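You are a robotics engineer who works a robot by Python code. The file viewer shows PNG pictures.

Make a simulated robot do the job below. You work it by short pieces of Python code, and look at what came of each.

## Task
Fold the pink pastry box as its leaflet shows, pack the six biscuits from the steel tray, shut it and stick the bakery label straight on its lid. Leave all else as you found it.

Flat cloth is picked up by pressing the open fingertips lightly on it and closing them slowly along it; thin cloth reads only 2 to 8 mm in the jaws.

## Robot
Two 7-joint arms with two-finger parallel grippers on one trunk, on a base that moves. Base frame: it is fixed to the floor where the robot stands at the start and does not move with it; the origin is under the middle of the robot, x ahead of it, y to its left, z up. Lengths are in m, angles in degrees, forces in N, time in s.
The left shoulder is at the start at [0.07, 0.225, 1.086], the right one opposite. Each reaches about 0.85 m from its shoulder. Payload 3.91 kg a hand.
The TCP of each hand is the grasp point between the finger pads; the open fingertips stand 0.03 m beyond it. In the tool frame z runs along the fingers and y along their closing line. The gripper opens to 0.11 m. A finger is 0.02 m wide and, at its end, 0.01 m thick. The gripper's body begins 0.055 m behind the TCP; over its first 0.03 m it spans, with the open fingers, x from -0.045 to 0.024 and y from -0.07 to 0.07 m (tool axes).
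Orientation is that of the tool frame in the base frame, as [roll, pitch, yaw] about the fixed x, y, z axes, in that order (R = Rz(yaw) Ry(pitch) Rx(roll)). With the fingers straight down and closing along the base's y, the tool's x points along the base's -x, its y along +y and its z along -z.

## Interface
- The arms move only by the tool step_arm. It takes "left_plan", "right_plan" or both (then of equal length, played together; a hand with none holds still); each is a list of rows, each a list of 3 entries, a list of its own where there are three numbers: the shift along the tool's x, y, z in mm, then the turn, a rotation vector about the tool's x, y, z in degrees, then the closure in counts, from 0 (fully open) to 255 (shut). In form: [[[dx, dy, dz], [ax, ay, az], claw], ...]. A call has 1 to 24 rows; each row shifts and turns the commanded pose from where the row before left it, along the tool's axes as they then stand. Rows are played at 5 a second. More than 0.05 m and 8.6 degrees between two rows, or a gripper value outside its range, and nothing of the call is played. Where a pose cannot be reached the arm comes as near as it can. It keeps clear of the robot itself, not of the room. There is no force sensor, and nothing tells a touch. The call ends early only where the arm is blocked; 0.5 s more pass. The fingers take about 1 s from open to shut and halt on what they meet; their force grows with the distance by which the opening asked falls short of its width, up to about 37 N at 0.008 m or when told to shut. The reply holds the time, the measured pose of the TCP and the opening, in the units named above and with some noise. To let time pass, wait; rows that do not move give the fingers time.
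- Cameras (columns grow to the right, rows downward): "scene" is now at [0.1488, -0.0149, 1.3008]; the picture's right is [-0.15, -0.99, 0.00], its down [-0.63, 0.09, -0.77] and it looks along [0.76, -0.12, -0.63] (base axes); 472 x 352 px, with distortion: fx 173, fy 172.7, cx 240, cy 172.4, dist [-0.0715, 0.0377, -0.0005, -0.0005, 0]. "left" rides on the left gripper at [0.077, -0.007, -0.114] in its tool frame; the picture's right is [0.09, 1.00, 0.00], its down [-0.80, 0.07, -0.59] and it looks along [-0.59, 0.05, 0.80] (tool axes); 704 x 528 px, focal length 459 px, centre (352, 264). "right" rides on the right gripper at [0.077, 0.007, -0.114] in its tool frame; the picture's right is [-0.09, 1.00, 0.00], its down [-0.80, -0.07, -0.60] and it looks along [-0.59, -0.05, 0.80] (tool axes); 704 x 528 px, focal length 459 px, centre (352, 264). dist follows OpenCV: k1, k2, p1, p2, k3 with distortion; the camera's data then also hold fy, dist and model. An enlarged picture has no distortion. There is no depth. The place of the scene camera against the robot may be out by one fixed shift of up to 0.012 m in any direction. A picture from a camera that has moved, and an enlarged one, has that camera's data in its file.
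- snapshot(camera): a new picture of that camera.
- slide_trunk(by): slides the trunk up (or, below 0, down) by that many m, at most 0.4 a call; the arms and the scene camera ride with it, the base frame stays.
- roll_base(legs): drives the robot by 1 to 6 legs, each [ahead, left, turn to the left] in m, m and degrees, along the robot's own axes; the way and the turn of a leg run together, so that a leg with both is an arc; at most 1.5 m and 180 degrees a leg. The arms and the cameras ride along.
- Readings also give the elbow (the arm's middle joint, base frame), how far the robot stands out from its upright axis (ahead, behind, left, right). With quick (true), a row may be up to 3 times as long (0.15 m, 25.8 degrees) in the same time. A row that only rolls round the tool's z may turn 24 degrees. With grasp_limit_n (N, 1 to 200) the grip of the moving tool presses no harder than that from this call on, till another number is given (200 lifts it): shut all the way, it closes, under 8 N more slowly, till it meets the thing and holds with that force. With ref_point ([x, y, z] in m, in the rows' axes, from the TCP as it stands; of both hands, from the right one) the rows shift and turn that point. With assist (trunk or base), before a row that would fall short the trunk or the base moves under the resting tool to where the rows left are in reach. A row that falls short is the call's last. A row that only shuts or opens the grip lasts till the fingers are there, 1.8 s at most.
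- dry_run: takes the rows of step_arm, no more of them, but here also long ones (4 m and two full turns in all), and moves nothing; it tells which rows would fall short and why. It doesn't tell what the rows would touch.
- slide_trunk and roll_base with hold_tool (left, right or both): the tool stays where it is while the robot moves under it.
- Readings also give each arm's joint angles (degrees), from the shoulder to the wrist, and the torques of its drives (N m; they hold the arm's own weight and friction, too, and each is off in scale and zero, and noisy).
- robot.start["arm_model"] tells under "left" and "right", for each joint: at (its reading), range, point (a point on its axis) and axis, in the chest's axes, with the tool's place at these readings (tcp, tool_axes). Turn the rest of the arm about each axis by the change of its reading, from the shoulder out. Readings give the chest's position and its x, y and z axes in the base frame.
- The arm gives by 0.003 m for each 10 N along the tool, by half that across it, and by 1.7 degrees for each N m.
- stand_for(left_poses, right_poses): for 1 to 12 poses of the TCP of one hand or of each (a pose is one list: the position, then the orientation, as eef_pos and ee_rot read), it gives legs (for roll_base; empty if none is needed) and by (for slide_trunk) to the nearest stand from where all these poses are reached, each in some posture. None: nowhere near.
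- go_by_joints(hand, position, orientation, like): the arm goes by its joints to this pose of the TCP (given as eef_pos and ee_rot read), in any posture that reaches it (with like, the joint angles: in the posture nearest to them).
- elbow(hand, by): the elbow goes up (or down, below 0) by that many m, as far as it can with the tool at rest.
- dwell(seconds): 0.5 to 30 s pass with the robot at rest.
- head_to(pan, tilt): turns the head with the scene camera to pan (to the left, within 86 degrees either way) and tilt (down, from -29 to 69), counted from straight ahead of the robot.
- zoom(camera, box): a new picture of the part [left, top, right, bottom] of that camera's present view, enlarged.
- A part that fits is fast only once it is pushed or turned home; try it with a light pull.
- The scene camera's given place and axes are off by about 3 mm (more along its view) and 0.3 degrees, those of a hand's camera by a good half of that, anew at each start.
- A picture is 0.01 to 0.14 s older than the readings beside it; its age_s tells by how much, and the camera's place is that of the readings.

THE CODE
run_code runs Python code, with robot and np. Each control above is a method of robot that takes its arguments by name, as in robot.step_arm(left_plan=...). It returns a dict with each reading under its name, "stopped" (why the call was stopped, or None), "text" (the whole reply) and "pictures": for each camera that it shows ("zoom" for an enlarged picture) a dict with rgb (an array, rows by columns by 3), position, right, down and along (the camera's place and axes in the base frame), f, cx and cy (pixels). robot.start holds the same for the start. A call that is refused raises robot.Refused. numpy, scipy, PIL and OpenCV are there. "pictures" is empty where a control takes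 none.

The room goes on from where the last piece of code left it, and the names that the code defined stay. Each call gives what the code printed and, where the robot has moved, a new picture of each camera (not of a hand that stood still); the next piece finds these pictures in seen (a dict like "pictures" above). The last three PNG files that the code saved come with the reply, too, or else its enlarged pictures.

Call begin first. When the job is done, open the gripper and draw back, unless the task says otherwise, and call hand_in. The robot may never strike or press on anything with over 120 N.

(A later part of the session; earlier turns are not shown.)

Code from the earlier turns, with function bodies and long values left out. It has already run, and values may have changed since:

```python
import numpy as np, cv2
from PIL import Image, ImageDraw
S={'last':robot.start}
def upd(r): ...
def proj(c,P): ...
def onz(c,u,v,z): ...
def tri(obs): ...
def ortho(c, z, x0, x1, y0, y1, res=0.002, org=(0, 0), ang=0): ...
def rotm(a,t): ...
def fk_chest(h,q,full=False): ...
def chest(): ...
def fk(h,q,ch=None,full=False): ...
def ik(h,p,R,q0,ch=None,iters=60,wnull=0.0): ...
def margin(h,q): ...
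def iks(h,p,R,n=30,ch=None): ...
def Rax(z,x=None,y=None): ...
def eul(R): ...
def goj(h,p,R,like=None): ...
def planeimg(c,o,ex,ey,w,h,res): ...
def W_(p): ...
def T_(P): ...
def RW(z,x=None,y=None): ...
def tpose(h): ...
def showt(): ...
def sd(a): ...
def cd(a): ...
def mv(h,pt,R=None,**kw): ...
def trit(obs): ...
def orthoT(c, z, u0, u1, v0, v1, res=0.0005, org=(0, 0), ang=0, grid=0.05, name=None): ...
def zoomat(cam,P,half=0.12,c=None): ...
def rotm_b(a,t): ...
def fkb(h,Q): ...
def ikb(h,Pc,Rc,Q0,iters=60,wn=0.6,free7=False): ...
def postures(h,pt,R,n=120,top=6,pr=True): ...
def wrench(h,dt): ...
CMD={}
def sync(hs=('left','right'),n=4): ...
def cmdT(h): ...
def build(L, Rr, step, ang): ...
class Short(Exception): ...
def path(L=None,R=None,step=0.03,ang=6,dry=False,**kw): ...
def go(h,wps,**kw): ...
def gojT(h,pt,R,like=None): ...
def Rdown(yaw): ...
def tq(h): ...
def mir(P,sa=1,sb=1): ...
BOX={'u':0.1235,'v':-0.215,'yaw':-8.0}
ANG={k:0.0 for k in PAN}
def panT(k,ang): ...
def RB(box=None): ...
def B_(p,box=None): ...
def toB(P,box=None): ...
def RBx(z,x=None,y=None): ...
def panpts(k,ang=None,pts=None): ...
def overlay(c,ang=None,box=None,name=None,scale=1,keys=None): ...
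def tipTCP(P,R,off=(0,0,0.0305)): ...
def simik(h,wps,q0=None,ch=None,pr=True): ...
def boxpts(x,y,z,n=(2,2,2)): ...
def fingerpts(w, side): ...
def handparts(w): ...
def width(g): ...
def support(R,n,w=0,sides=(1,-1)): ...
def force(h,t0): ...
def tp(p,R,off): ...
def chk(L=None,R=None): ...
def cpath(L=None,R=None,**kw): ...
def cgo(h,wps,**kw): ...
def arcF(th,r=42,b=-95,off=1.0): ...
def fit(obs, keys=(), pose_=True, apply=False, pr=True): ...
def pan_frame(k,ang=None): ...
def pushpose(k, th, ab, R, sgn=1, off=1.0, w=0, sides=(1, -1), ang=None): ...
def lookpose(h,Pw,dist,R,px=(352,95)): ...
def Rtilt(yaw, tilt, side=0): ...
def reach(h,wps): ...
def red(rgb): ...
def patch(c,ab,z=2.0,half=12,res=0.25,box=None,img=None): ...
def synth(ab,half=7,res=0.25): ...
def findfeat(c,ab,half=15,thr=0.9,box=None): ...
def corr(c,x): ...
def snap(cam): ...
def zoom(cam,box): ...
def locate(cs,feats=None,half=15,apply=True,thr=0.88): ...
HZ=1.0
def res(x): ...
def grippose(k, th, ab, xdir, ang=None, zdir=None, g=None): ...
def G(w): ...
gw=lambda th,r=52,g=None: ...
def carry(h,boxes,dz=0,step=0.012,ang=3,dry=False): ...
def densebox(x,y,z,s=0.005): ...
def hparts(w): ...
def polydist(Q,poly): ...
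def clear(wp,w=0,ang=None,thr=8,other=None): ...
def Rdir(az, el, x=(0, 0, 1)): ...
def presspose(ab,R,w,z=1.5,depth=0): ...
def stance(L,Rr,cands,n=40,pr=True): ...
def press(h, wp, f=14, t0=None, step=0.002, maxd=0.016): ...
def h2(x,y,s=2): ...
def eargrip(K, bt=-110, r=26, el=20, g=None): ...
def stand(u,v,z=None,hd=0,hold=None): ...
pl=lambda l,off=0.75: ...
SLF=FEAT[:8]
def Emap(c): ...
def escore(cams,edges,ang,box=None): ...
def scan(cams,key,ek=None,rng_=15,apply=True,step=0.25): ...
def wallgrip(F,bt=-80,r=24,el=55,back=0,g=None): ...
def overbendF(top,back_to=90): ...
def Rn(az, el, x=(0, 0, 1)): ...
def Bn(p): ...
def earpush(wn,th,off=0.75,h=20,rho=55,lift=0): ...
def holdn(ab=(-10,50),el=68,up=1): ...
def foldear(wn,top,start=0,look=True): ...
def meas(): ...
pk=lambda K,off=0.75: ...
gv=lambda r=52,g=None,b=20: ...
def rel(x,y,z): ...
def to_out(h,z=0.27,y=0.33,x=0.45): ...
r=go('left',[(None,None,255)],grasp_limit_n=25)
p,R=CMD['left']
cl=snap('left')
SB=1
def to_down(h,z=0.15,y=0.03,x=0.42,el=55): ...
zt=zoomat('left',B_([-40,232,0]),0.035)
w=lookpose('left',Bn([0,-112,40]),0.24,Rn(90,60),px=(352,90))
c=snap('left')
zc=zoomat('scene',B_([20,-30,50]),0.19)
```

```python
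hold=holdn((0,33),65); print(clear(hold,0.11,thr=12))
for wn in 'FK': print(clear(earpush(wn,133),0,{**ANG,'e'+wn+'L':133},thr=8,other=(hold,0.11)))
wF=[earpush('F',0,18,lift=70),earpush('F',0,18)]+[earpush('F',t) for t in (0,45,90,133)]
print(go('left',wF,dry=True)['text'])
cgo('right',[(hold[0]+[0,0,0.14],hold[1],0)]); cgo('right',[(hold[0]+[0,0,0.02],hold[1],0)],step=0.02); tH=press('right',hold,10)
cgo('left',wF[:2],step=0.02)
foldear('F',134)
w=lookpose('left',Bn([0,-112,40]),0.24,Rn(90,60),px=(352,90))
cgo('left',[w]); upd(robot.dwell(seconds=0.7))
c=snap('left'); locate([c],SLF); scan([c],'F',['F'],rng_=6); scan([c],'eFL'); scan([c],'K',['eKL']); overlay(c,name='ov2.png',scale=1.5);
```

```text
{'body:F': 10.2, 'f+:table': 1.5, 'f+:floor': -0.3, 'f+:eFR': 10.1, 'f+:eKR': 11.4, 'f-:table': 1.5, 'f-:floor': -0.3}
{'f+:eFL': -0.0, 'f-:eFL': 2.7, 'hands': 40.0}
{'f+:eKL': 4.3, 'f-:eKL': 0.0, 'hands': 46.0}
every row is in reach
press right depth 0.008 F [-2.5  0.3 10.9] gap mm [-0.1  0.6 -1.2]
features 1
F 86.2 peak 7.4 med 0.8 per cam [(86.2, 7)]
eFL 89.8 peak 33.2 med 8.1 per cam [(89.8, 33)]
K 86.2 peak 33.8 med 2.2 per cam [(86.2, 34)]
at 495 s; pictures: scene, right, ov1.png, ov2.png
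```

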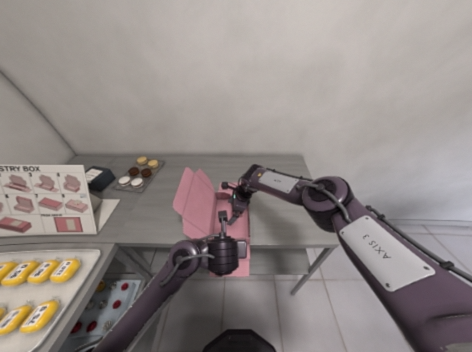

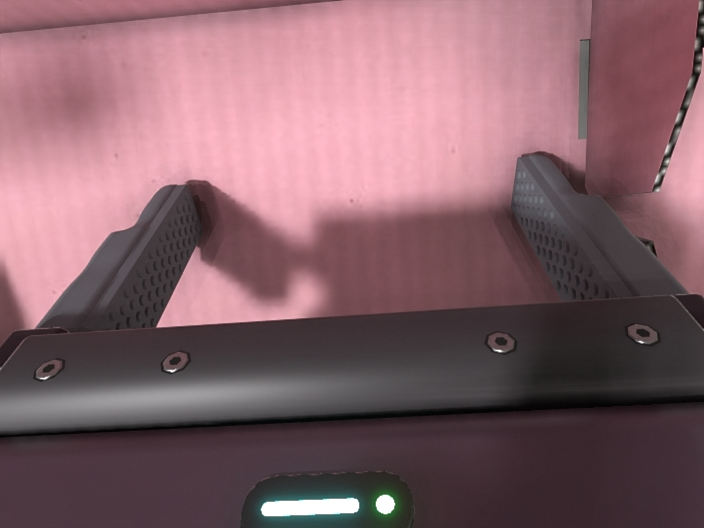

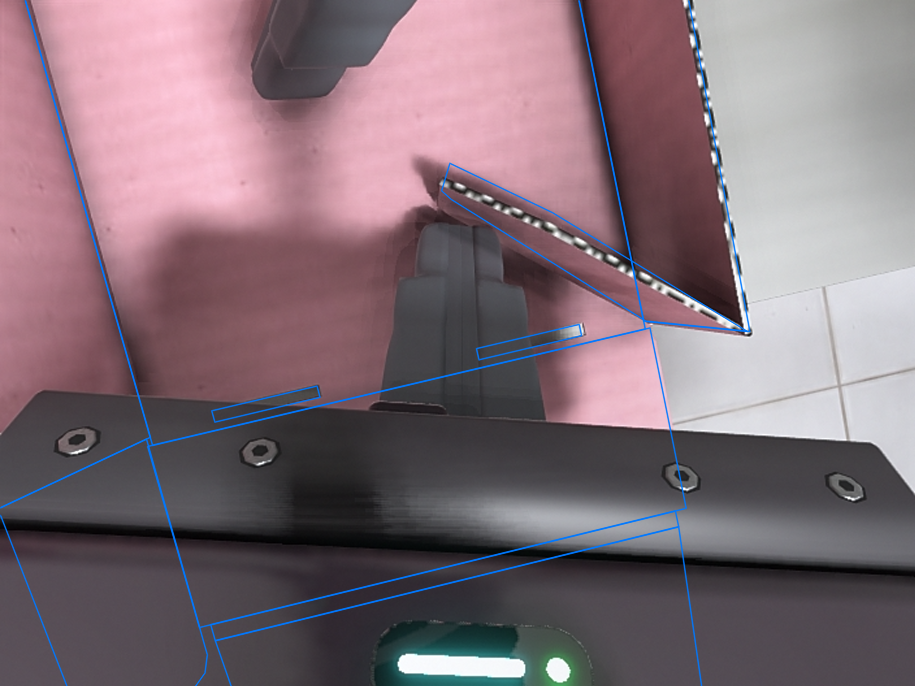

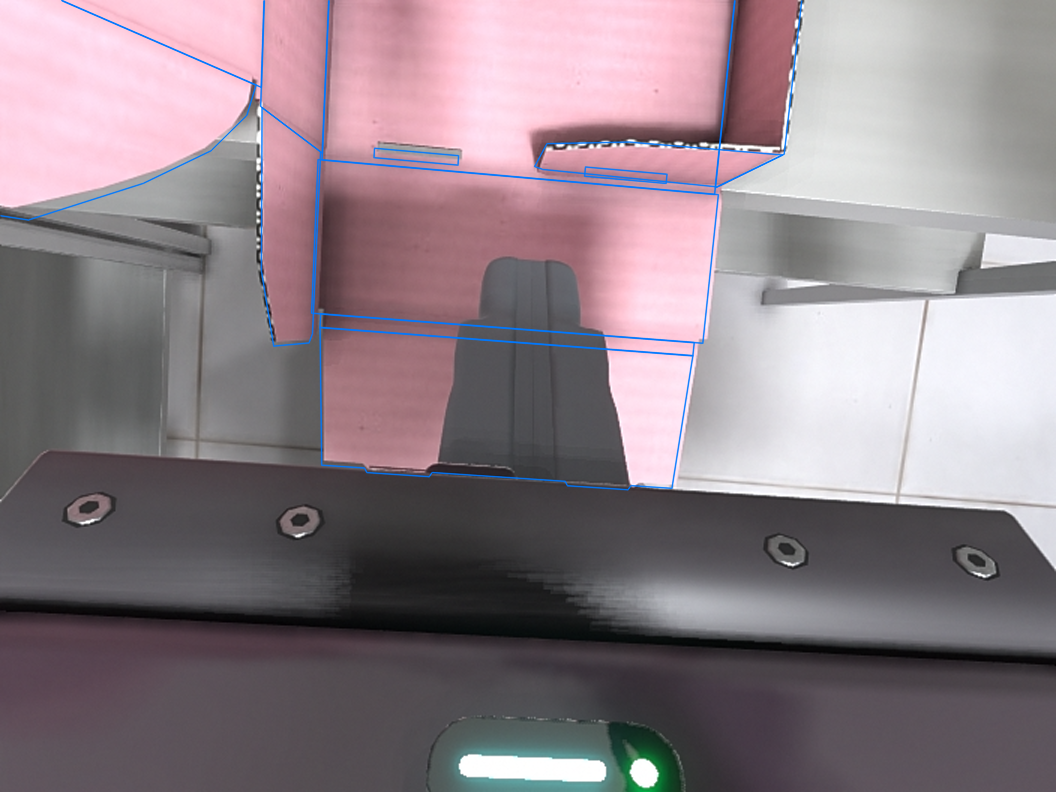

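```python
ANG.update(K=85,F=88,eFL=89); BOX['u']+=0.001; BOX['v']-=0.001
wps=[(Bn([70,-235,120]),Rn(105,50),255),earpush('K',0,20,lift=30),earpush('K',0,16)]
for w in wps: print(clear(w,0,thr=15))
cgo('left',wps,step=0.02)
foldear('K',133)
w=lookpose('left',Bn([0,-112,40]),0.24,Rn(90,60),px=(352,90))
cgo('left',[w]); upd(robot.dwell(seconds=0.7))
c=snap('left'); scan([c],'eKL'); scan([c],'eFL'); overlay(c,name='ov2.png',scale=1.5);
```

```text
{}
{}
{'cam:dL': 11.4}
eKL 89.8 peak 31.7 med 4.1 per cam [(89.8, 32)]
eFL 87.8 peak 34.9 med 7.5 per cam [(87.8, 35)]
at 512 s; pictures: scene, ov1.png, ov2.png
```

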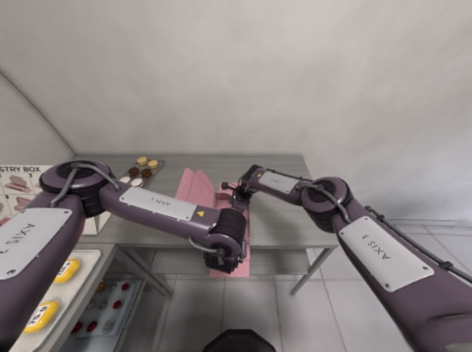

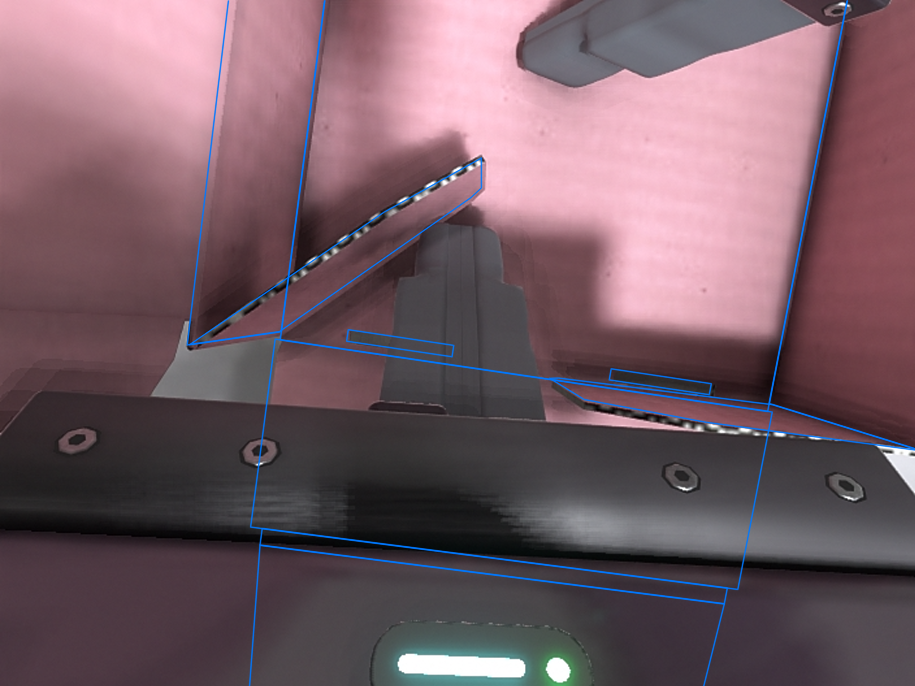

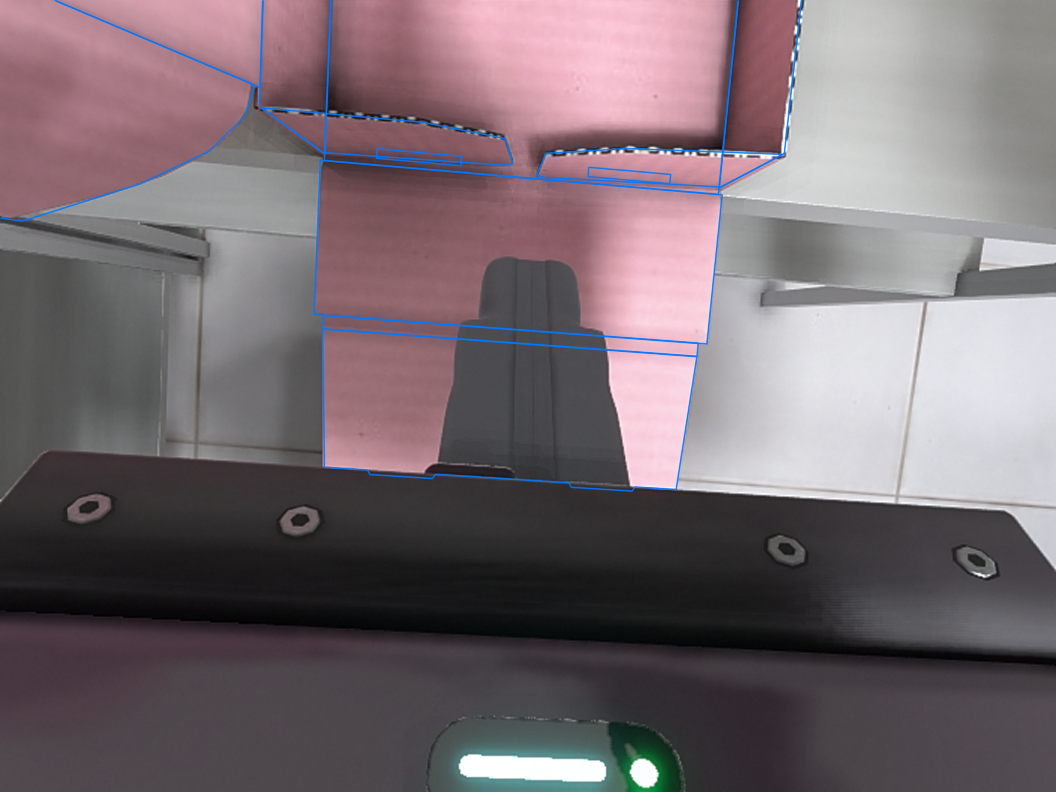

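```python
showt()
def sideang(th,phi=None,n=None):
    n=n or ('R' if SB<0 else 'L')
    if phi is None: phi=0.8*min(th,0.2*th+16)
    return {**ANG,'s'+n:th,'r'+n:phi/2,'i'+n:phi/2}
def sidepush(th,phi=None,rho=36,a=0,az=115,el=45,off=0.75):
    n='R' if SB<0 else 'L'; A=sideang(th,phi)
    return pushpose('i'+n,A['i'+n],(a,SB*(182+rho)),Rn(az,el),off=off,ang=A)[:2]+(255,)
Rr_=Rn(115,45)
pre=[(tipTCP(Bn(p),Rr_,(0.01,0,0.0305)),Rr_,255) for p in ([20,-262,60],[10,-262,-28],[0,-220,-28])]
ws=[sidepush(t) for t in (5,20,40,60,75,90)]
for t,w in zip((5,20,40,60,75,90),ws): print(t,T_(w[0]),clear(w,0,sideang(t),thr=10,other=(hold,0.11)))
print(clear(pre[0],0,thr=20),clear(pre[1],0,thr=20),clear(pre[2],0,thr=20))
print(go('left',pre+ws,dry=True)['text'])
```

```text
left T [-0.0665 -0.4781  0.1372] x [ 0.86 -0.    0.5 ] y [-0. -1. -0.] z [ 0.5  -0.   -0.86] w 0.0 q [86.1, 16.7, -106.9, 118.4, -83.3, -41.3, 14.5]
right T [ 0.1485 -0.4813  0.034 ] x [-0.    0.9   0.43] y [ 1.  0. -0.] z [-0.    0.43 -0.9 ] w 0.1102 q [78.7, -4.1, -126.8, 34.6, -35.0, 36.4, -120.5]
t 511.9 chestT [-0.4637 -0.5085  0.4713] hdg -36.2
5 [-0.1271 -0.4759  0.0208] {'f+:iL': -0.7, 'f-:iL': -0.7, 'hands': 179.0}
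20 [-0.1171 -0.4759  0.0531] {'f+:iL': -0.5, 'f-:iL': -0.7, 'hands': 167.0}
40 [-0.0983 -0.4724  0.0864] {'f+:iL': 2.6, 'f-:iL': 0.0, 'hands': 147.0}
60 [-0.0675 -0.4725  0.1054] {'f+:iL': 2.5, 'f-:iL': 0.0, 'hands': 116.0}
75 [-0.041  -0.471   0.1121] {'f+:iL': 2.1, 'f-:iL': -0.1, 'hands': 90.0}
90 [-0.014  -0.4711  0.1107] {'f+:iL': 1.8, 'f-:iL': -0.1, 'hands': 64.0}
{} {} {'f+:iL': 6.4, 'f-:iL': 2.1}
left hand would fall short: row 5, 6, 7, 8, 9, 10 (row 5: joint 3 at its end (1 is at the shoulder); short by 0.005 m and 1.0 degrees; another posture of the arm reaches the last pose; with assist the robot looks for a place from which the rows are in reach)
at 512 s; pictures: scene
```

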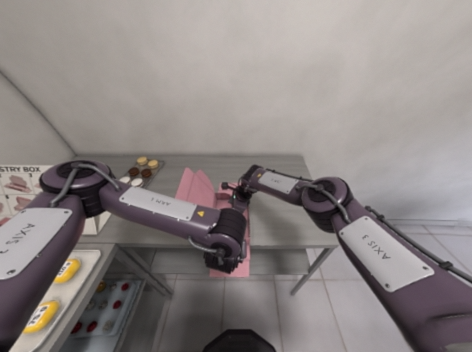

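```python
def raiseplan(az,el,a=10,az1=None):
    Rr_=Rn(az,el); az1=az1 or az
    pre=[(tipTCP(Bn(p),Rr_,(0.01,0,0.0305)),Rr_,255) for p in ([a+10,-255,70],[a+5,-255,-32],[a,-221,-32])]
    ths=(0,10,20,35,50,65,78,90)
    ws=[sidepush(t,a=a,az=np.interp(t,[0,60],[az,az1]),el=np.interp(t,[0,60],[el,45])) for t in ths]
    return pre,ths,ws
for az,el,az1 in ((135,50,125),(140,45,130),(125,58,125),(145,50,135)):
    pre,ths,ws=raiseplan(az,el,10,az1); print(az,el,go('left',pre+ws,dry=True)['text'][:200])
    print([ {k:v for k,v in clear(w,0,sideang(t),thr=10).items() if not k.endswith(':iL') or k[0]!='f'} for t,w in zip(ths,ws)], clear(pre[2],0,thr=20))
```

```text
135 50 every row is in reach
[{}, {}, {}, {}, {}, {}, {}, {}] {'f+:iL': 1.4, 'f-:iL': -0.4}
140 45 every row is in reach
[{}, {}, {}, {}, {}, {}, {}, {'body:dL': 7.4}] {'f+:iL': 2.4, 'f-:iL': -0.7}
125 58 every row is in reach
[{}, {}, {}, {}, {}, {}, {}, {}] {'f+:iL': 0.6, 'f-:iL': -0.6}
145 50 every row is in reach
[{}, {}, {}, {}, {}, {}, {'body:dL': 6.1}, {'body:dL': 1.7}] {'f+:iL': -0.4, 'f-:iL': -0.6}
at 512 s; pictures: scene
```

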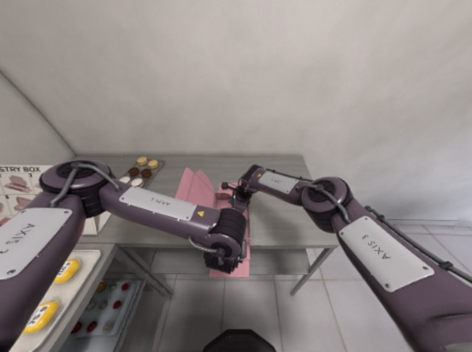

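```python
pre,ths,ws=raiseplan(135,50,-10,125)
cgo('left',pre[:2],step=0.02); cgo('left',pre[2:],step=0.008); tP=tq('left')
cgo('left',ws[:5],step=0.007); print(force('left',tP),force('right',tH))
c=snap('left'); overlay(c,sideang(50),name='ov1.png',scale=1.3)
zc=zoomat('scene',B_([0,120,50]),0.13); overlay(zc,sideang(50),name='ov2.png',scale=2);
```

```text
[ 5.3 -2.1 -2.3] [0.7 1.2 8.4]
at 521 s; pictures: scene, left, ov1.png, ov2.png
```

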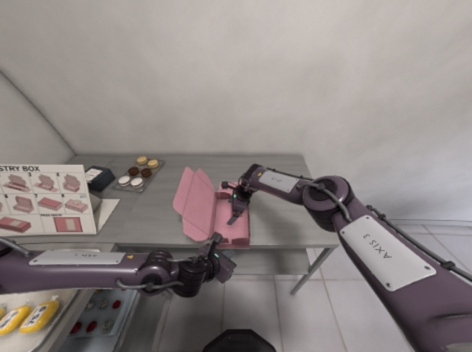

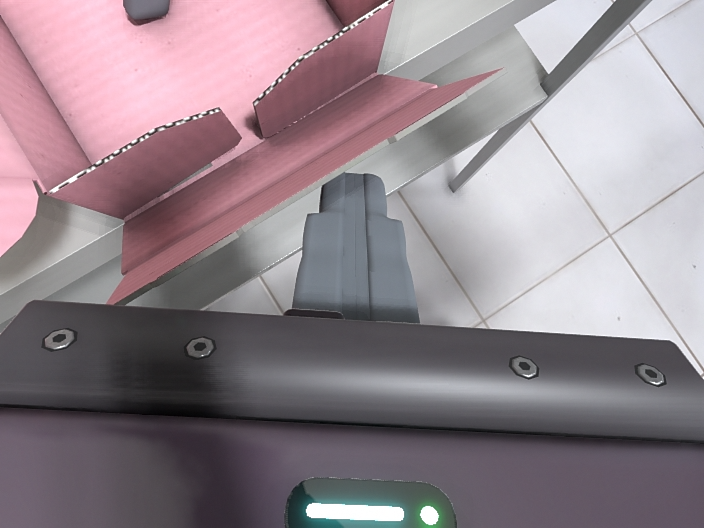

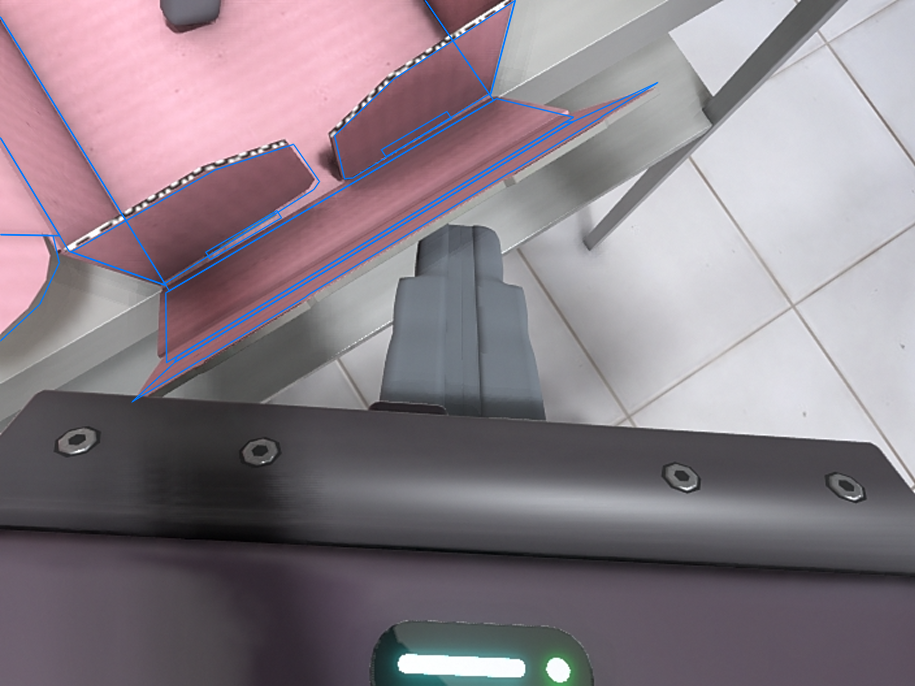

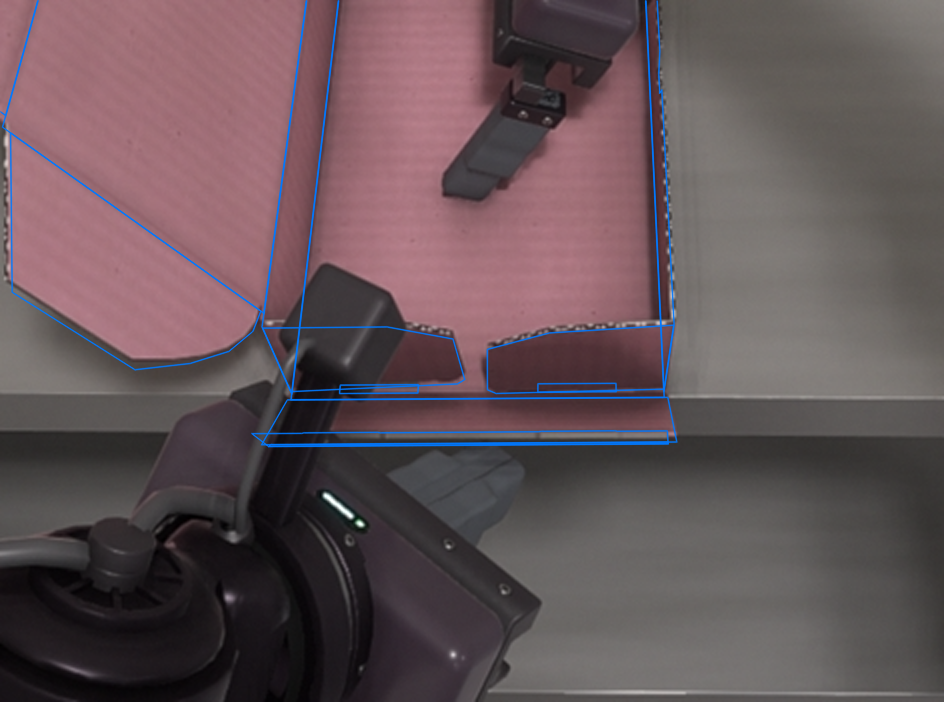

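```python
w95=sidepush(90,36,a=-10,az=125)
cgo('left',ws[5:]+[w95],step=0.006); print(force('left',tP),force('right',tH)); upd(robot.dwell(seconds=0.5))
c=snap('left'); overlay(c,sideang(90,36),name='ov1.png',scale=1.3)
cgo('left',[ws[7],ws[6],ws[5],ws[4],sidepush(45,10,a=-10,az=125,off=20)],step=0.008); upd(robot.dwell(seconds=0.7))
c=snap('left'); overlay(c,sideang(56,8),name='ov2.png',scale=1.3);
```

```text
[-2.4  2.1  0.1] [0.3 0.7 8.6]
at 529 s; pictures: scene, left, ov1.png, ov2.png
```

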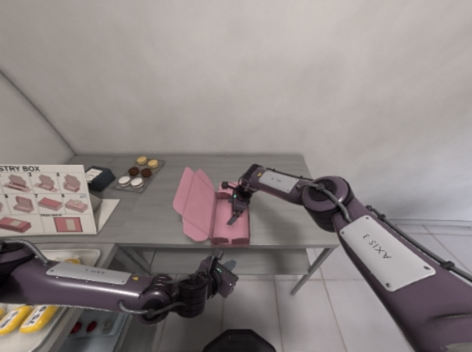

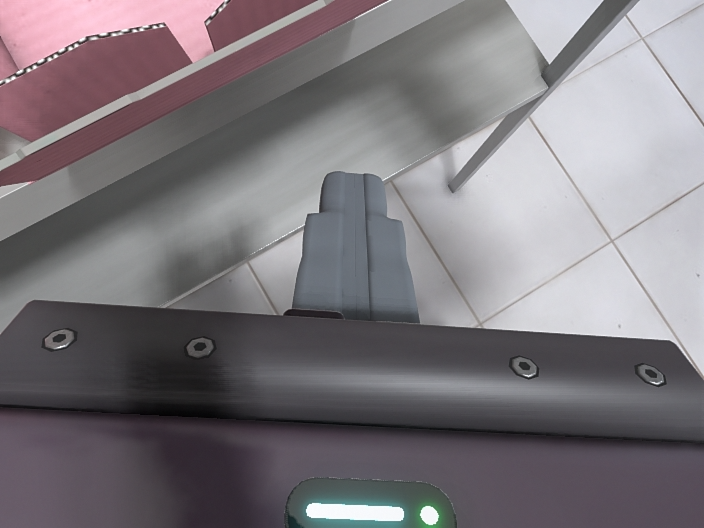

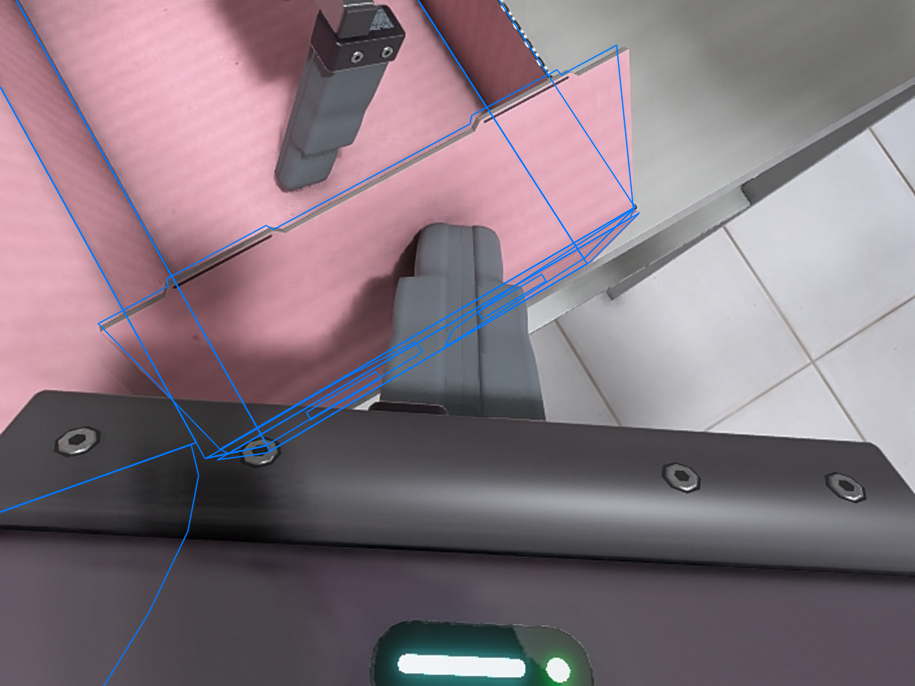

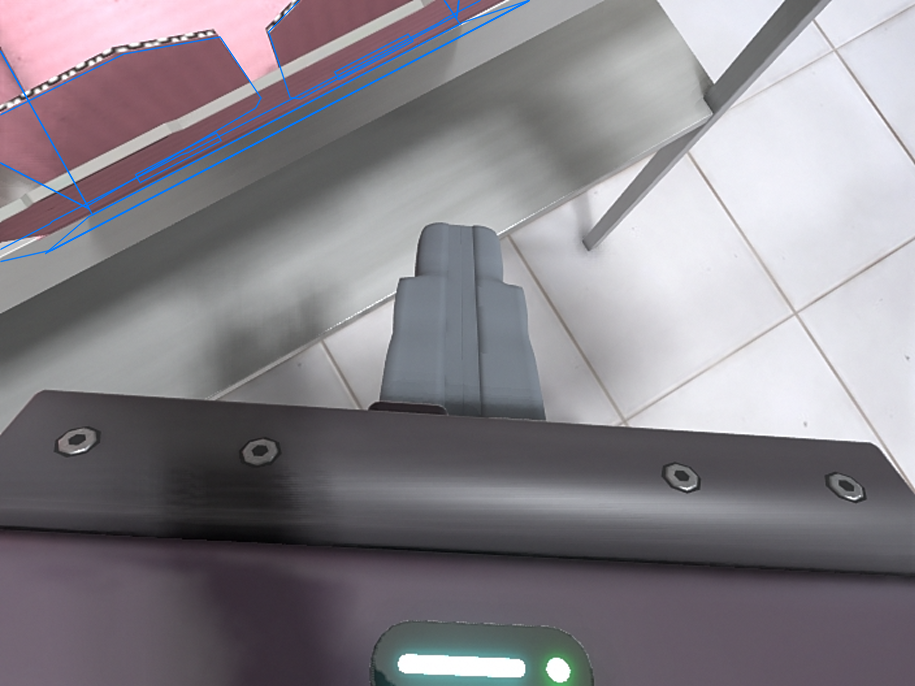

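```python
ANG.update(sL=60,rL=4,iL=4)
def unhold(h):
    p,R=CMD[h]; cgo(h,[(p+[0,0,0.02],R,None),(p+[0,0,0.05]-R.apply([0,0,0.09]),R,None)],step=0.015)
unhold('right')
cgo('right',[(W_([0.08,-0.80,0.27]),RW([0.2,0.2,-1],x=[1,0,0]),255)])
cgo('left',[(W_([-0.11,-0.47,0.18]),Rn(115,55),255),(W_([-0.02,-0.49,0.22]),RW([0.1,-0.1,-1],x=[1,0,0]),255)])
stand(-0.41,-0.56,hold='left')
cgo('left',[(W_([0.04,-0.53,0.21]),RW([0,0,-1],x=[0,1,0]),G(0.03)),(W_([0.08,-0.545,0.19]),RW([0,0,-1],x=[-1,0.1,0]),G(0.03))])
upd(robot.dwell(seconds=0.5)); cl=snap('left'); zc=zoomat('scene',B_([0,0,30]),0.19); locate([cl,zc],[(71,-236.7),(-71,-236.7)]+SLF); showt()
overlay(cl,name='ov1.png',scale=1.3); overlay(zc,name='ov2.png',scale=2);
```

```text
features 3
{'u': 0.1171, 'v': -0.478, 'yaw': 89.5493} {} res mm [ 0.3  0.5  0.   0.3  0.3  0.9  0.  -0.  -0. ]
left T [ 0.0795 -0.5431  0.191 ] x [-1.   0.1  0. ] y [0.1 1.  0. ] z [ 0.  0. -1.] w 0.03 q [102.0, 12.9, -108.1, 88.4, -75.2, 11.9, 159.9]
right T [ 0.14   -0.855   0.2688] x [ 0.98 -0.04  0.18] y [-0.   -0.98 -0.2 ] z [ 0.19  0.2  -0.96] w 0.0001 q [110.6, 58.3, -107.7, 93.8, -73.2, 13.5, -51.9]
t 551.3 chestT [-0.4013 -0.5623  0.4688] hdg -36.2
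at 551 s; pictures: scene, right, left, ov1.png, ov2.png
```

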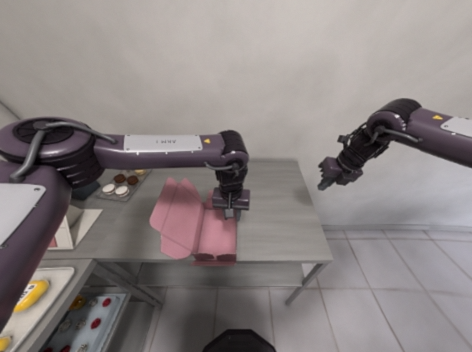

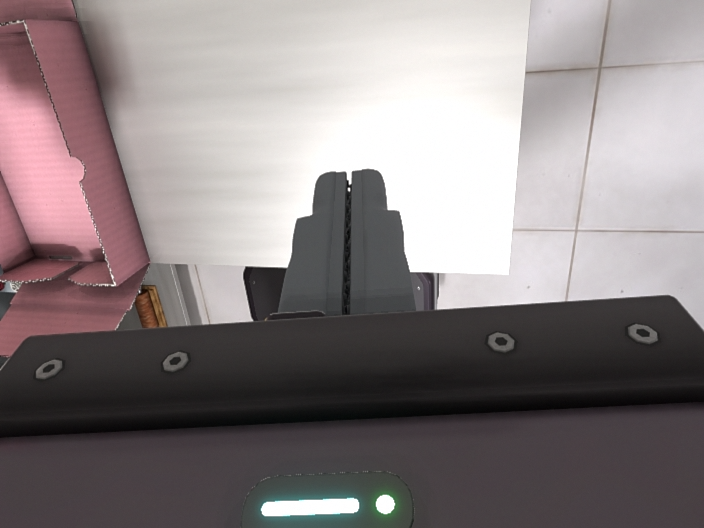

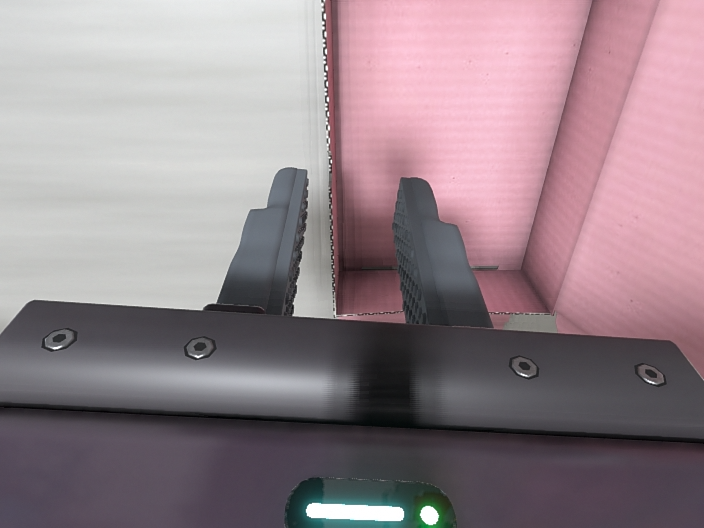

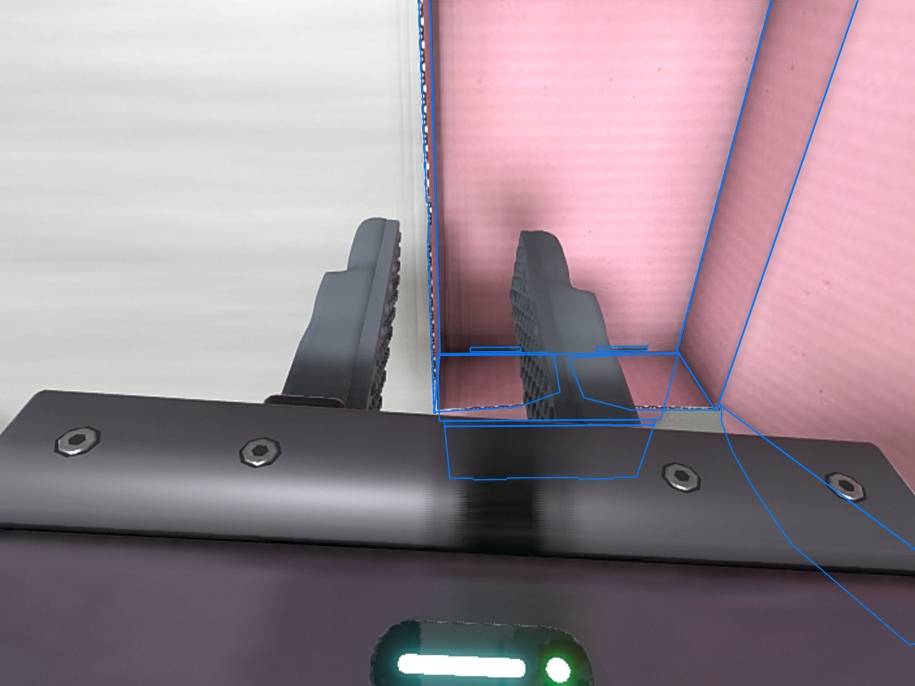

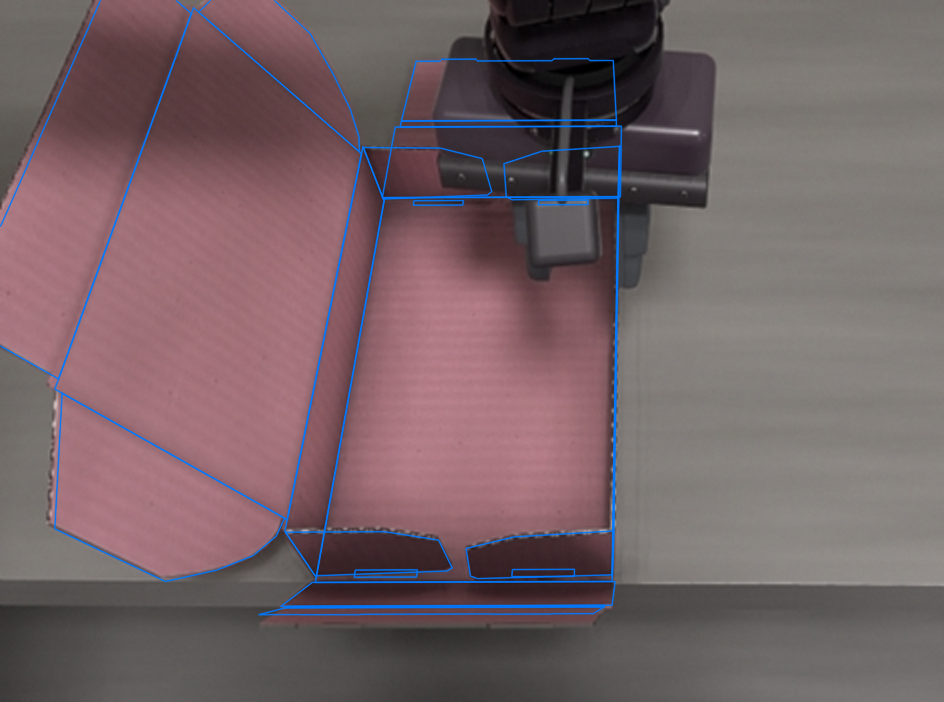

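```python
ANG.update(sL=56,rL=2,iL=2)
print(clear(gv(),0.03,thr=15))
cgo('left',[gv(125)]); cgo('left',[gv()],step=0.015)
r=go('left',[(None,None,255)],grasp_limit_n=25); print(r['left_gripper_width'])
carry('left',[dict(u=0.125,v=-0.48,yaw=45),dict(u=0.125,v=-0.47,yaw=-45),dict(u=0.113,v=-0.45,yaw=-90)],dz=0.7)
go('left',[(None,None,G(0.03))]); p,R=CMD['left']; cgo('left',[(p+[0,0,0.15],R,None)],step=0.02)
SB=-1; HP_,HH='right','left'
stand(-0.465,-0.42,hold='left')
cl=snap('left'); zc=zoomat('scene',B_([20,0,50]),0.2); locate([cl,zc],[(71,-236.7),(-71,-236.7)]+SLF); showt()
overlay(cl,name='ov1.png',scale=1.3); overlay(zc,name='ov2.png',scale=2);
```

```text
{'f+:F': 14.2, 'f-:F': 14.2}
0.0016
features 2
{'u': 0.1109, 'v': -0.4464, 'yaw': -89.9719} {} res mm [-0.2 -0.1  0.2  0.  -0.   0.1  0. ]
left T [ 0.1311 -0.376   0.2047] x [ 1. -0. -0.] y [-0.   -1.    0.03] z [-0.   -0.03 -1.  ] w 0.0308 q [102.9, 6.3, -116.9, 60.5, -72.2, 24.4, -34.5]
right T [ 0.0803 -0.7201  0.2694] x [ 0.98 -0.04  0.19] y [-0.   -0.98 -0.2 ] z [ 0.19  0.2  -0.96] w 0.0001 q [110.2, 58.4, -107.7, 94.0, -72.8, 13.2, -51.9]
t 578.8 chestT [-0.4586 -0.4262  0.4723] hdg -36.1
at 579 s; pictures: scene, right, left, ov1.png, ov2.png
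```

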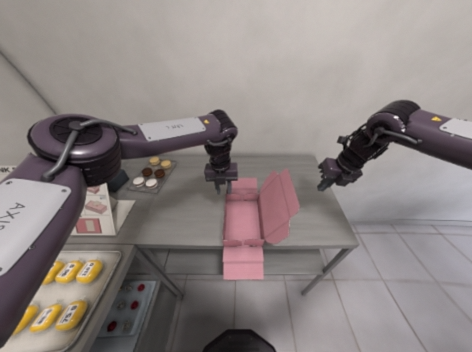

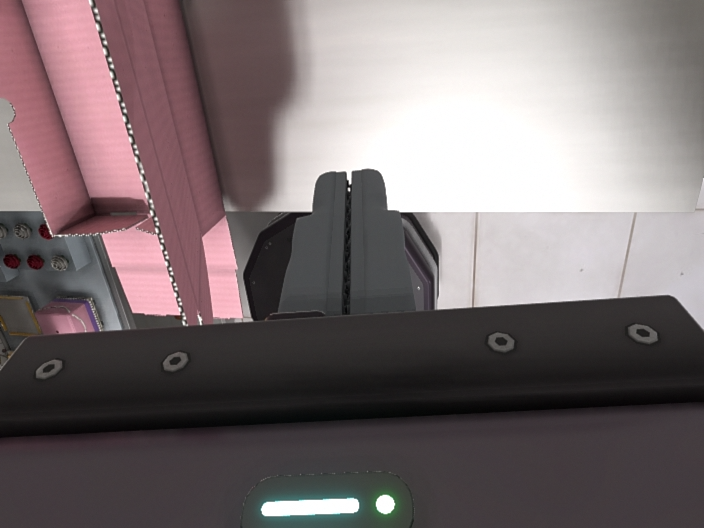

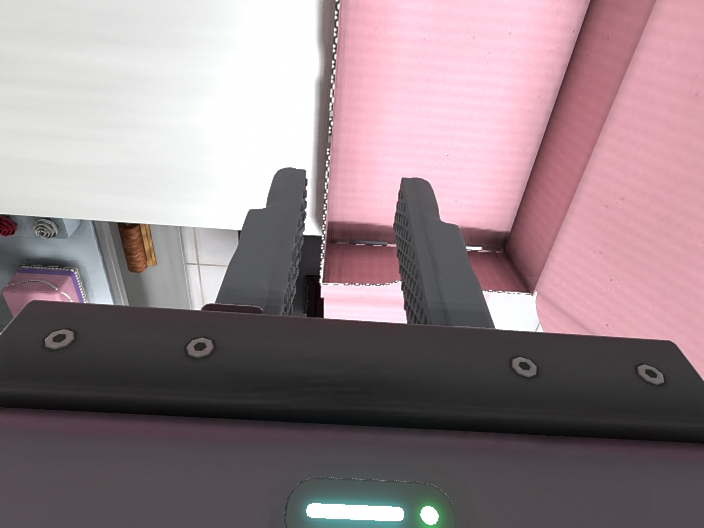

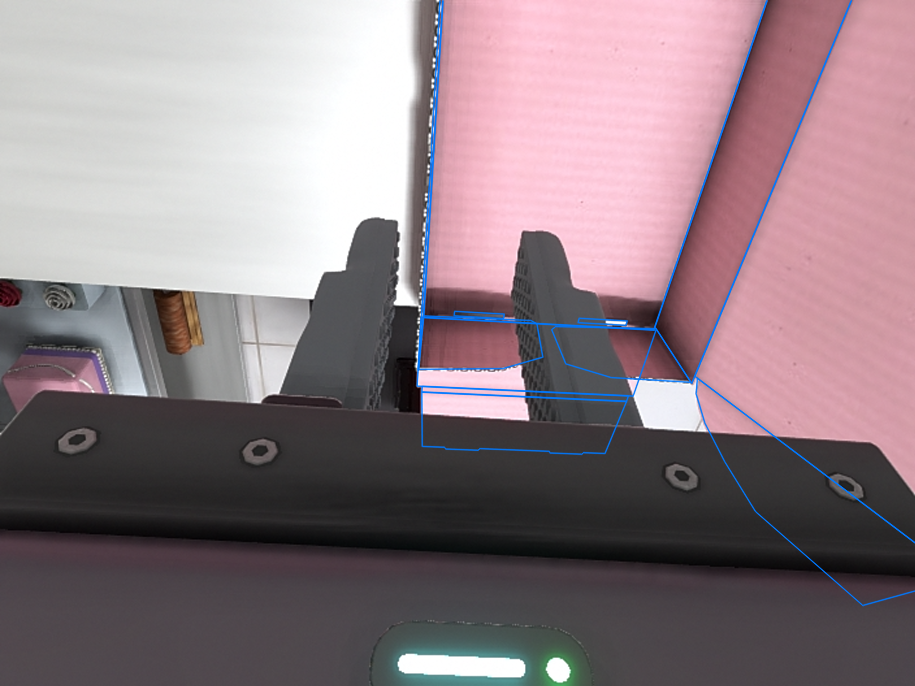

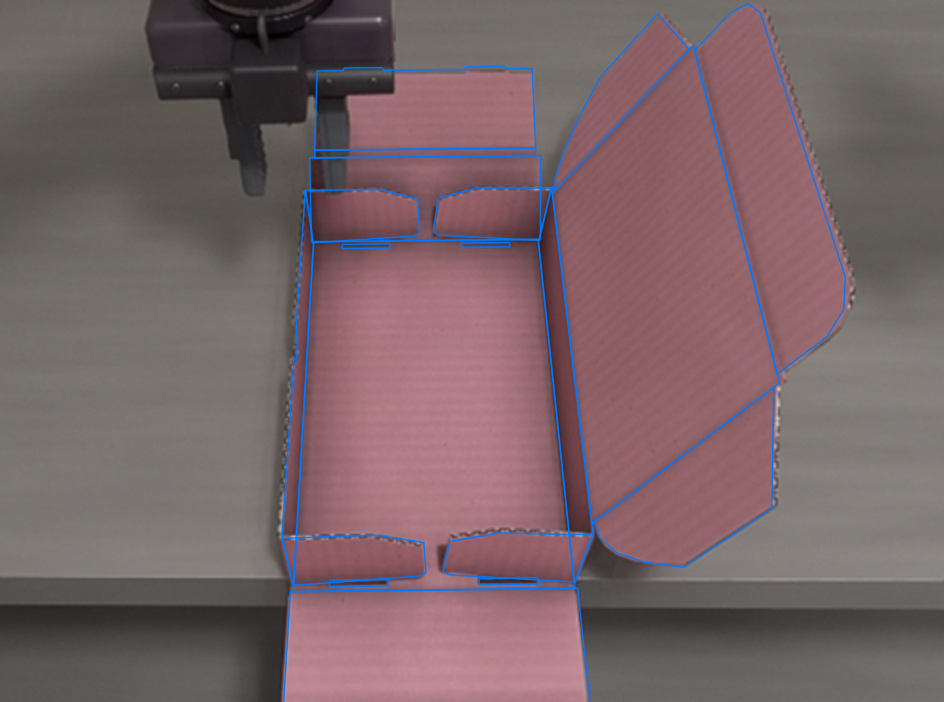

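```python
def holdn(ab=(-10,50),el=68,up=1,w=0.11): return presspose((ab[0],ab[1]*(1 if SB<0 else -1)),Rn(0,el,x=(0,0,up)),w)
def rollgeo(th,phi,rho):
    # (s,z) of the contact on the inner panel's outer face, and that face's outward normal
    e=lambda t: np.array([cd(t),sd(t)])
    H2=np.array([118.5,HZ])+58.2*e(th)+5.3*e(th+phi/2); n=e(th+phi-90)
    return H2+rho*e(th+phi)+0.75*n, n
def rollpose(th,phi,tau,w=None,rho=38,a=-5,gap=0.0,off=0,sb=None,xs=-1,pitch=0):
    sb=sb or SB; P,n=rollgeo(th,phi,rho); P=P+off*n
    z=np.array([0,-sb*sd(tau),-cd(tau)]); z=z*cd(pitch)+np.array([sd(pitch),0,0]); R=RBx(z,y=np.cross([0,-sb*sd(tau),-cd(tau)],[xs,0,0]))
    yout=RB().apply([0,sb*cd(tau),-sd(tau)]); side=-1 if R.apply([0,1,0])@yout>0 else 1   # inner finger
    s0=support(R,RB().apply([0,-sb*n[0],-n[1]]),0,(side,)); tip=B_([a,sb*P[0],P[1]])-R.apply([0,s0[1],s0[2]])
    # tip = TCP if the opening were zero
    pad=toB(tip+R.apply([0,0,0.0305]))
    if w is None: w=(119.25+gap-sb*pad[1])/cd(tau)/1000
    return (tip+yout*w/2,R,G(w)),w
ROLL=[(56,4,25,0.056),(68,14,25,0.056),(80,24,22,0.056),(90,34,20,0.056),(90,50,20,0.056),(90,65,20,0.056),(90,78,20,0.056),(90,90,20,0.056),(90,98,19,None),(90,110,17,None),(90,122,15,None),(90,133,12,None),(90,143,10,None),(90,152,8,None),(90,161,5,None),(90,170,2,None),(90,178,0,None)]
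hold=holdn((0,58),62,w=0.04); print(clear(hold,0.04,thr=12))
rw=[]
for th,phi,tau,w in ROLL:
    wp,w=rollpose(th,phi,tau,w,gap=0.5); rw.append(wp)
    print(th,phi,T_(wp[0]),round(w*1000,1),wp[2],clear(wp,w,sideang(th,phi),thr=7,other=(hold,0.04)))
pre,ths,ws=raiseplan(135,50,-10,125)
via=[(W_([-0.05,-0.70,0.28]),RW([0.25,0.35,-1],x=[1,0,0]),255),(W_([-0.13,-0.52,0.17]),Rn(135,55),255)]
for w in via: print(clear(w,0,thr=30))
print(go('right',via+pre+ws,dry=True)['text']); print(go('left',[(hold[0]+[0,0,0.12],hold[1],hold[2]),hold],dry=True)['text'])
```

```text
{'body:F': 5.7, 'f+:table': 1.5, 'f+:floor': -0.3, 'f-:table': 1.5, 'f-:floor': -0.3}
56 4 [-0.1068 -0.4415  0.0911] 56.0 125 {'f+:iR': -0.6, 'hands': 171.0}
68 14 [-0.0814 -0.4415  0.1055] 56.0 125 {'f+:iR': -0.4, 'hands': 145.0}
80 24 [-0.0533 -0.4415  0.1141] 56.0 125 {'f+:iR': 0.0, 'hands': 118.0}
90 34 [-0.0292 -0.4415  0.1111] 56.0 125 {'f+:iR': 0.0, 'hands': 94.0}
90 50 [-0.0194 -0.4415  0.1052] 56.0 125 {'f+:iR': -0.2, 'hands': 84.0}
90 65 [-0.0121 -0.4415  0.0978] 56.0 125 {'f+:iR': 0.0, 'hands': 77.0}
90 78 [-0.004  -0.4415  0.091 ] 56.0 125 {'f+:iR': -0.0, 'hands': 69.0}
90 90 [-0.0026 -0.4415  0.0828] 56.0 125 {'f+:iR': -0.0, 'hands': 69.0}
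90 98 [ 0.0027 -0.4415  0.0796] 45.5 150 {'f+:iR': 0.0, 'f-:eFR': 5.7, 'f-:eKR': 5.4, 'f-:sR': 0.5, 'f-:rR': 5.6, 'hands': 67.0}
90 110 [ 0.003  -0.4415  0.0728] 43.5 154 {'f+:iR': -0.0, 'f-:eFR': 5.7, 'f-:eKR': 5.2, 'f-:sR': 0.5, 'f-:rR': 6.9, 'hands': 65.0}
90 122 [ 0.0025 -0.4415  0.0666] 39.9 163 {'f+:iR': 0.0, 'f-:eFR': 5.7, 'f-:eKR': 5.1, 'f-:sR': 0.5, 'hands': 63.0}
90 133 [ 0.002  -0.4415  0.0621] 35.2 173 {'f+:iR': -0.0, 'f-:eFR': 5.7, 'f-:eKR': 5.0, 'f-:sR': 0.5, 'f-:rR': 6.9, 'hands': 60.0}
90 143 [ 0.0007 -0.4415  0.0584] 30.2 185 {'f+:iR': -0.0, 'f-:eFR': 5.7, 'f-:eKR': 5.0, 'f-:sR': 0.5, 'f-:rR': 6.4, 'hands': 59.0}
90 152 [-0.0007 -0.4415  0.0557] 25.1 197 {'f+:iR': -0.0, 'f-:eFR': 5.7, 'f-:eKR': 4.9, 'f-:sR': 0.5, 'f-:rR': 5.4, 'hands': 58.0}
90 161 [-0.0018 -0.4415  0.0539] 19.6 209 {'f+:iR': -0.0, 'f-:eFR': 5.7, 'f-:eKR': 4.9, 'f-:sR': 0.5, 'f-:rR': 3.8, 'hands': 56.0}
90 170 [-0.003  -0.4415  0.0526] 13.9 223 {'f+:eFR': 5.5, 'f+:rR': 5.3, 'f+:iR': -0.0, 'f-:eFR': 5.7, 'f-:eKR': 4.9, 'f-:sR': 0.5, 'f-:rR': 1.8, 'hands': 54.0}
90 178 [-0.0046 -0.4415  0.0518] 8.6 235 {'f+:eFR': 1.0, 'f+:eKR': 2.3, 'f+:sR': 6.6, 'f+:rR': 1.4, 'f+:iR': -0.0, 'f-:eFR': 5.7, 'f-:eKR': 4.9, 'f-:sR': 0.5, 'f-:rR': 0.6, 'f-:iR': 5.8, 'hands': 53.0}
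{}
{}
every row is in reach
every row is in reach
at 579 s; pictures: scene
```

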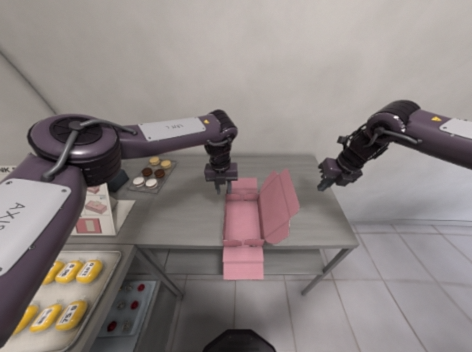

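```python
hold=holdn((2,55),65,w=0.04); print(clear(hold,0.04,thr=12))
cgo('left',[(hold[0]+[0,0,0.13],hold[1],hold[2])]); cgo('left',[(hold[0]+[0,0,0.02],hold[1],hold[2])],step=0.02); tH=press('left',hold,10)
cgo('right',via); cgo('right',pre[:2],step=0.02); cgo('right',pre[2:],step=0.008)
cgo('right',ws[:5],step=0.007)
zc=zoomat('scene',Bn([0,-120,50]),0.13); overlay(zc,sideang(50),name='ov1.png',scale=2);
```

```text
{'body:F': 11.9, 'f+:table': 1.5, 'f+:floor': -0.3, 'f-:table': 1.5, 'f-:floor': -0.3}
press left depth 0.006 F [-6.5  2.9 18.5] gap mm [ 0.   1.3 -1.2]
at 602 s; pictures: scene, right, left, ov1.png
```

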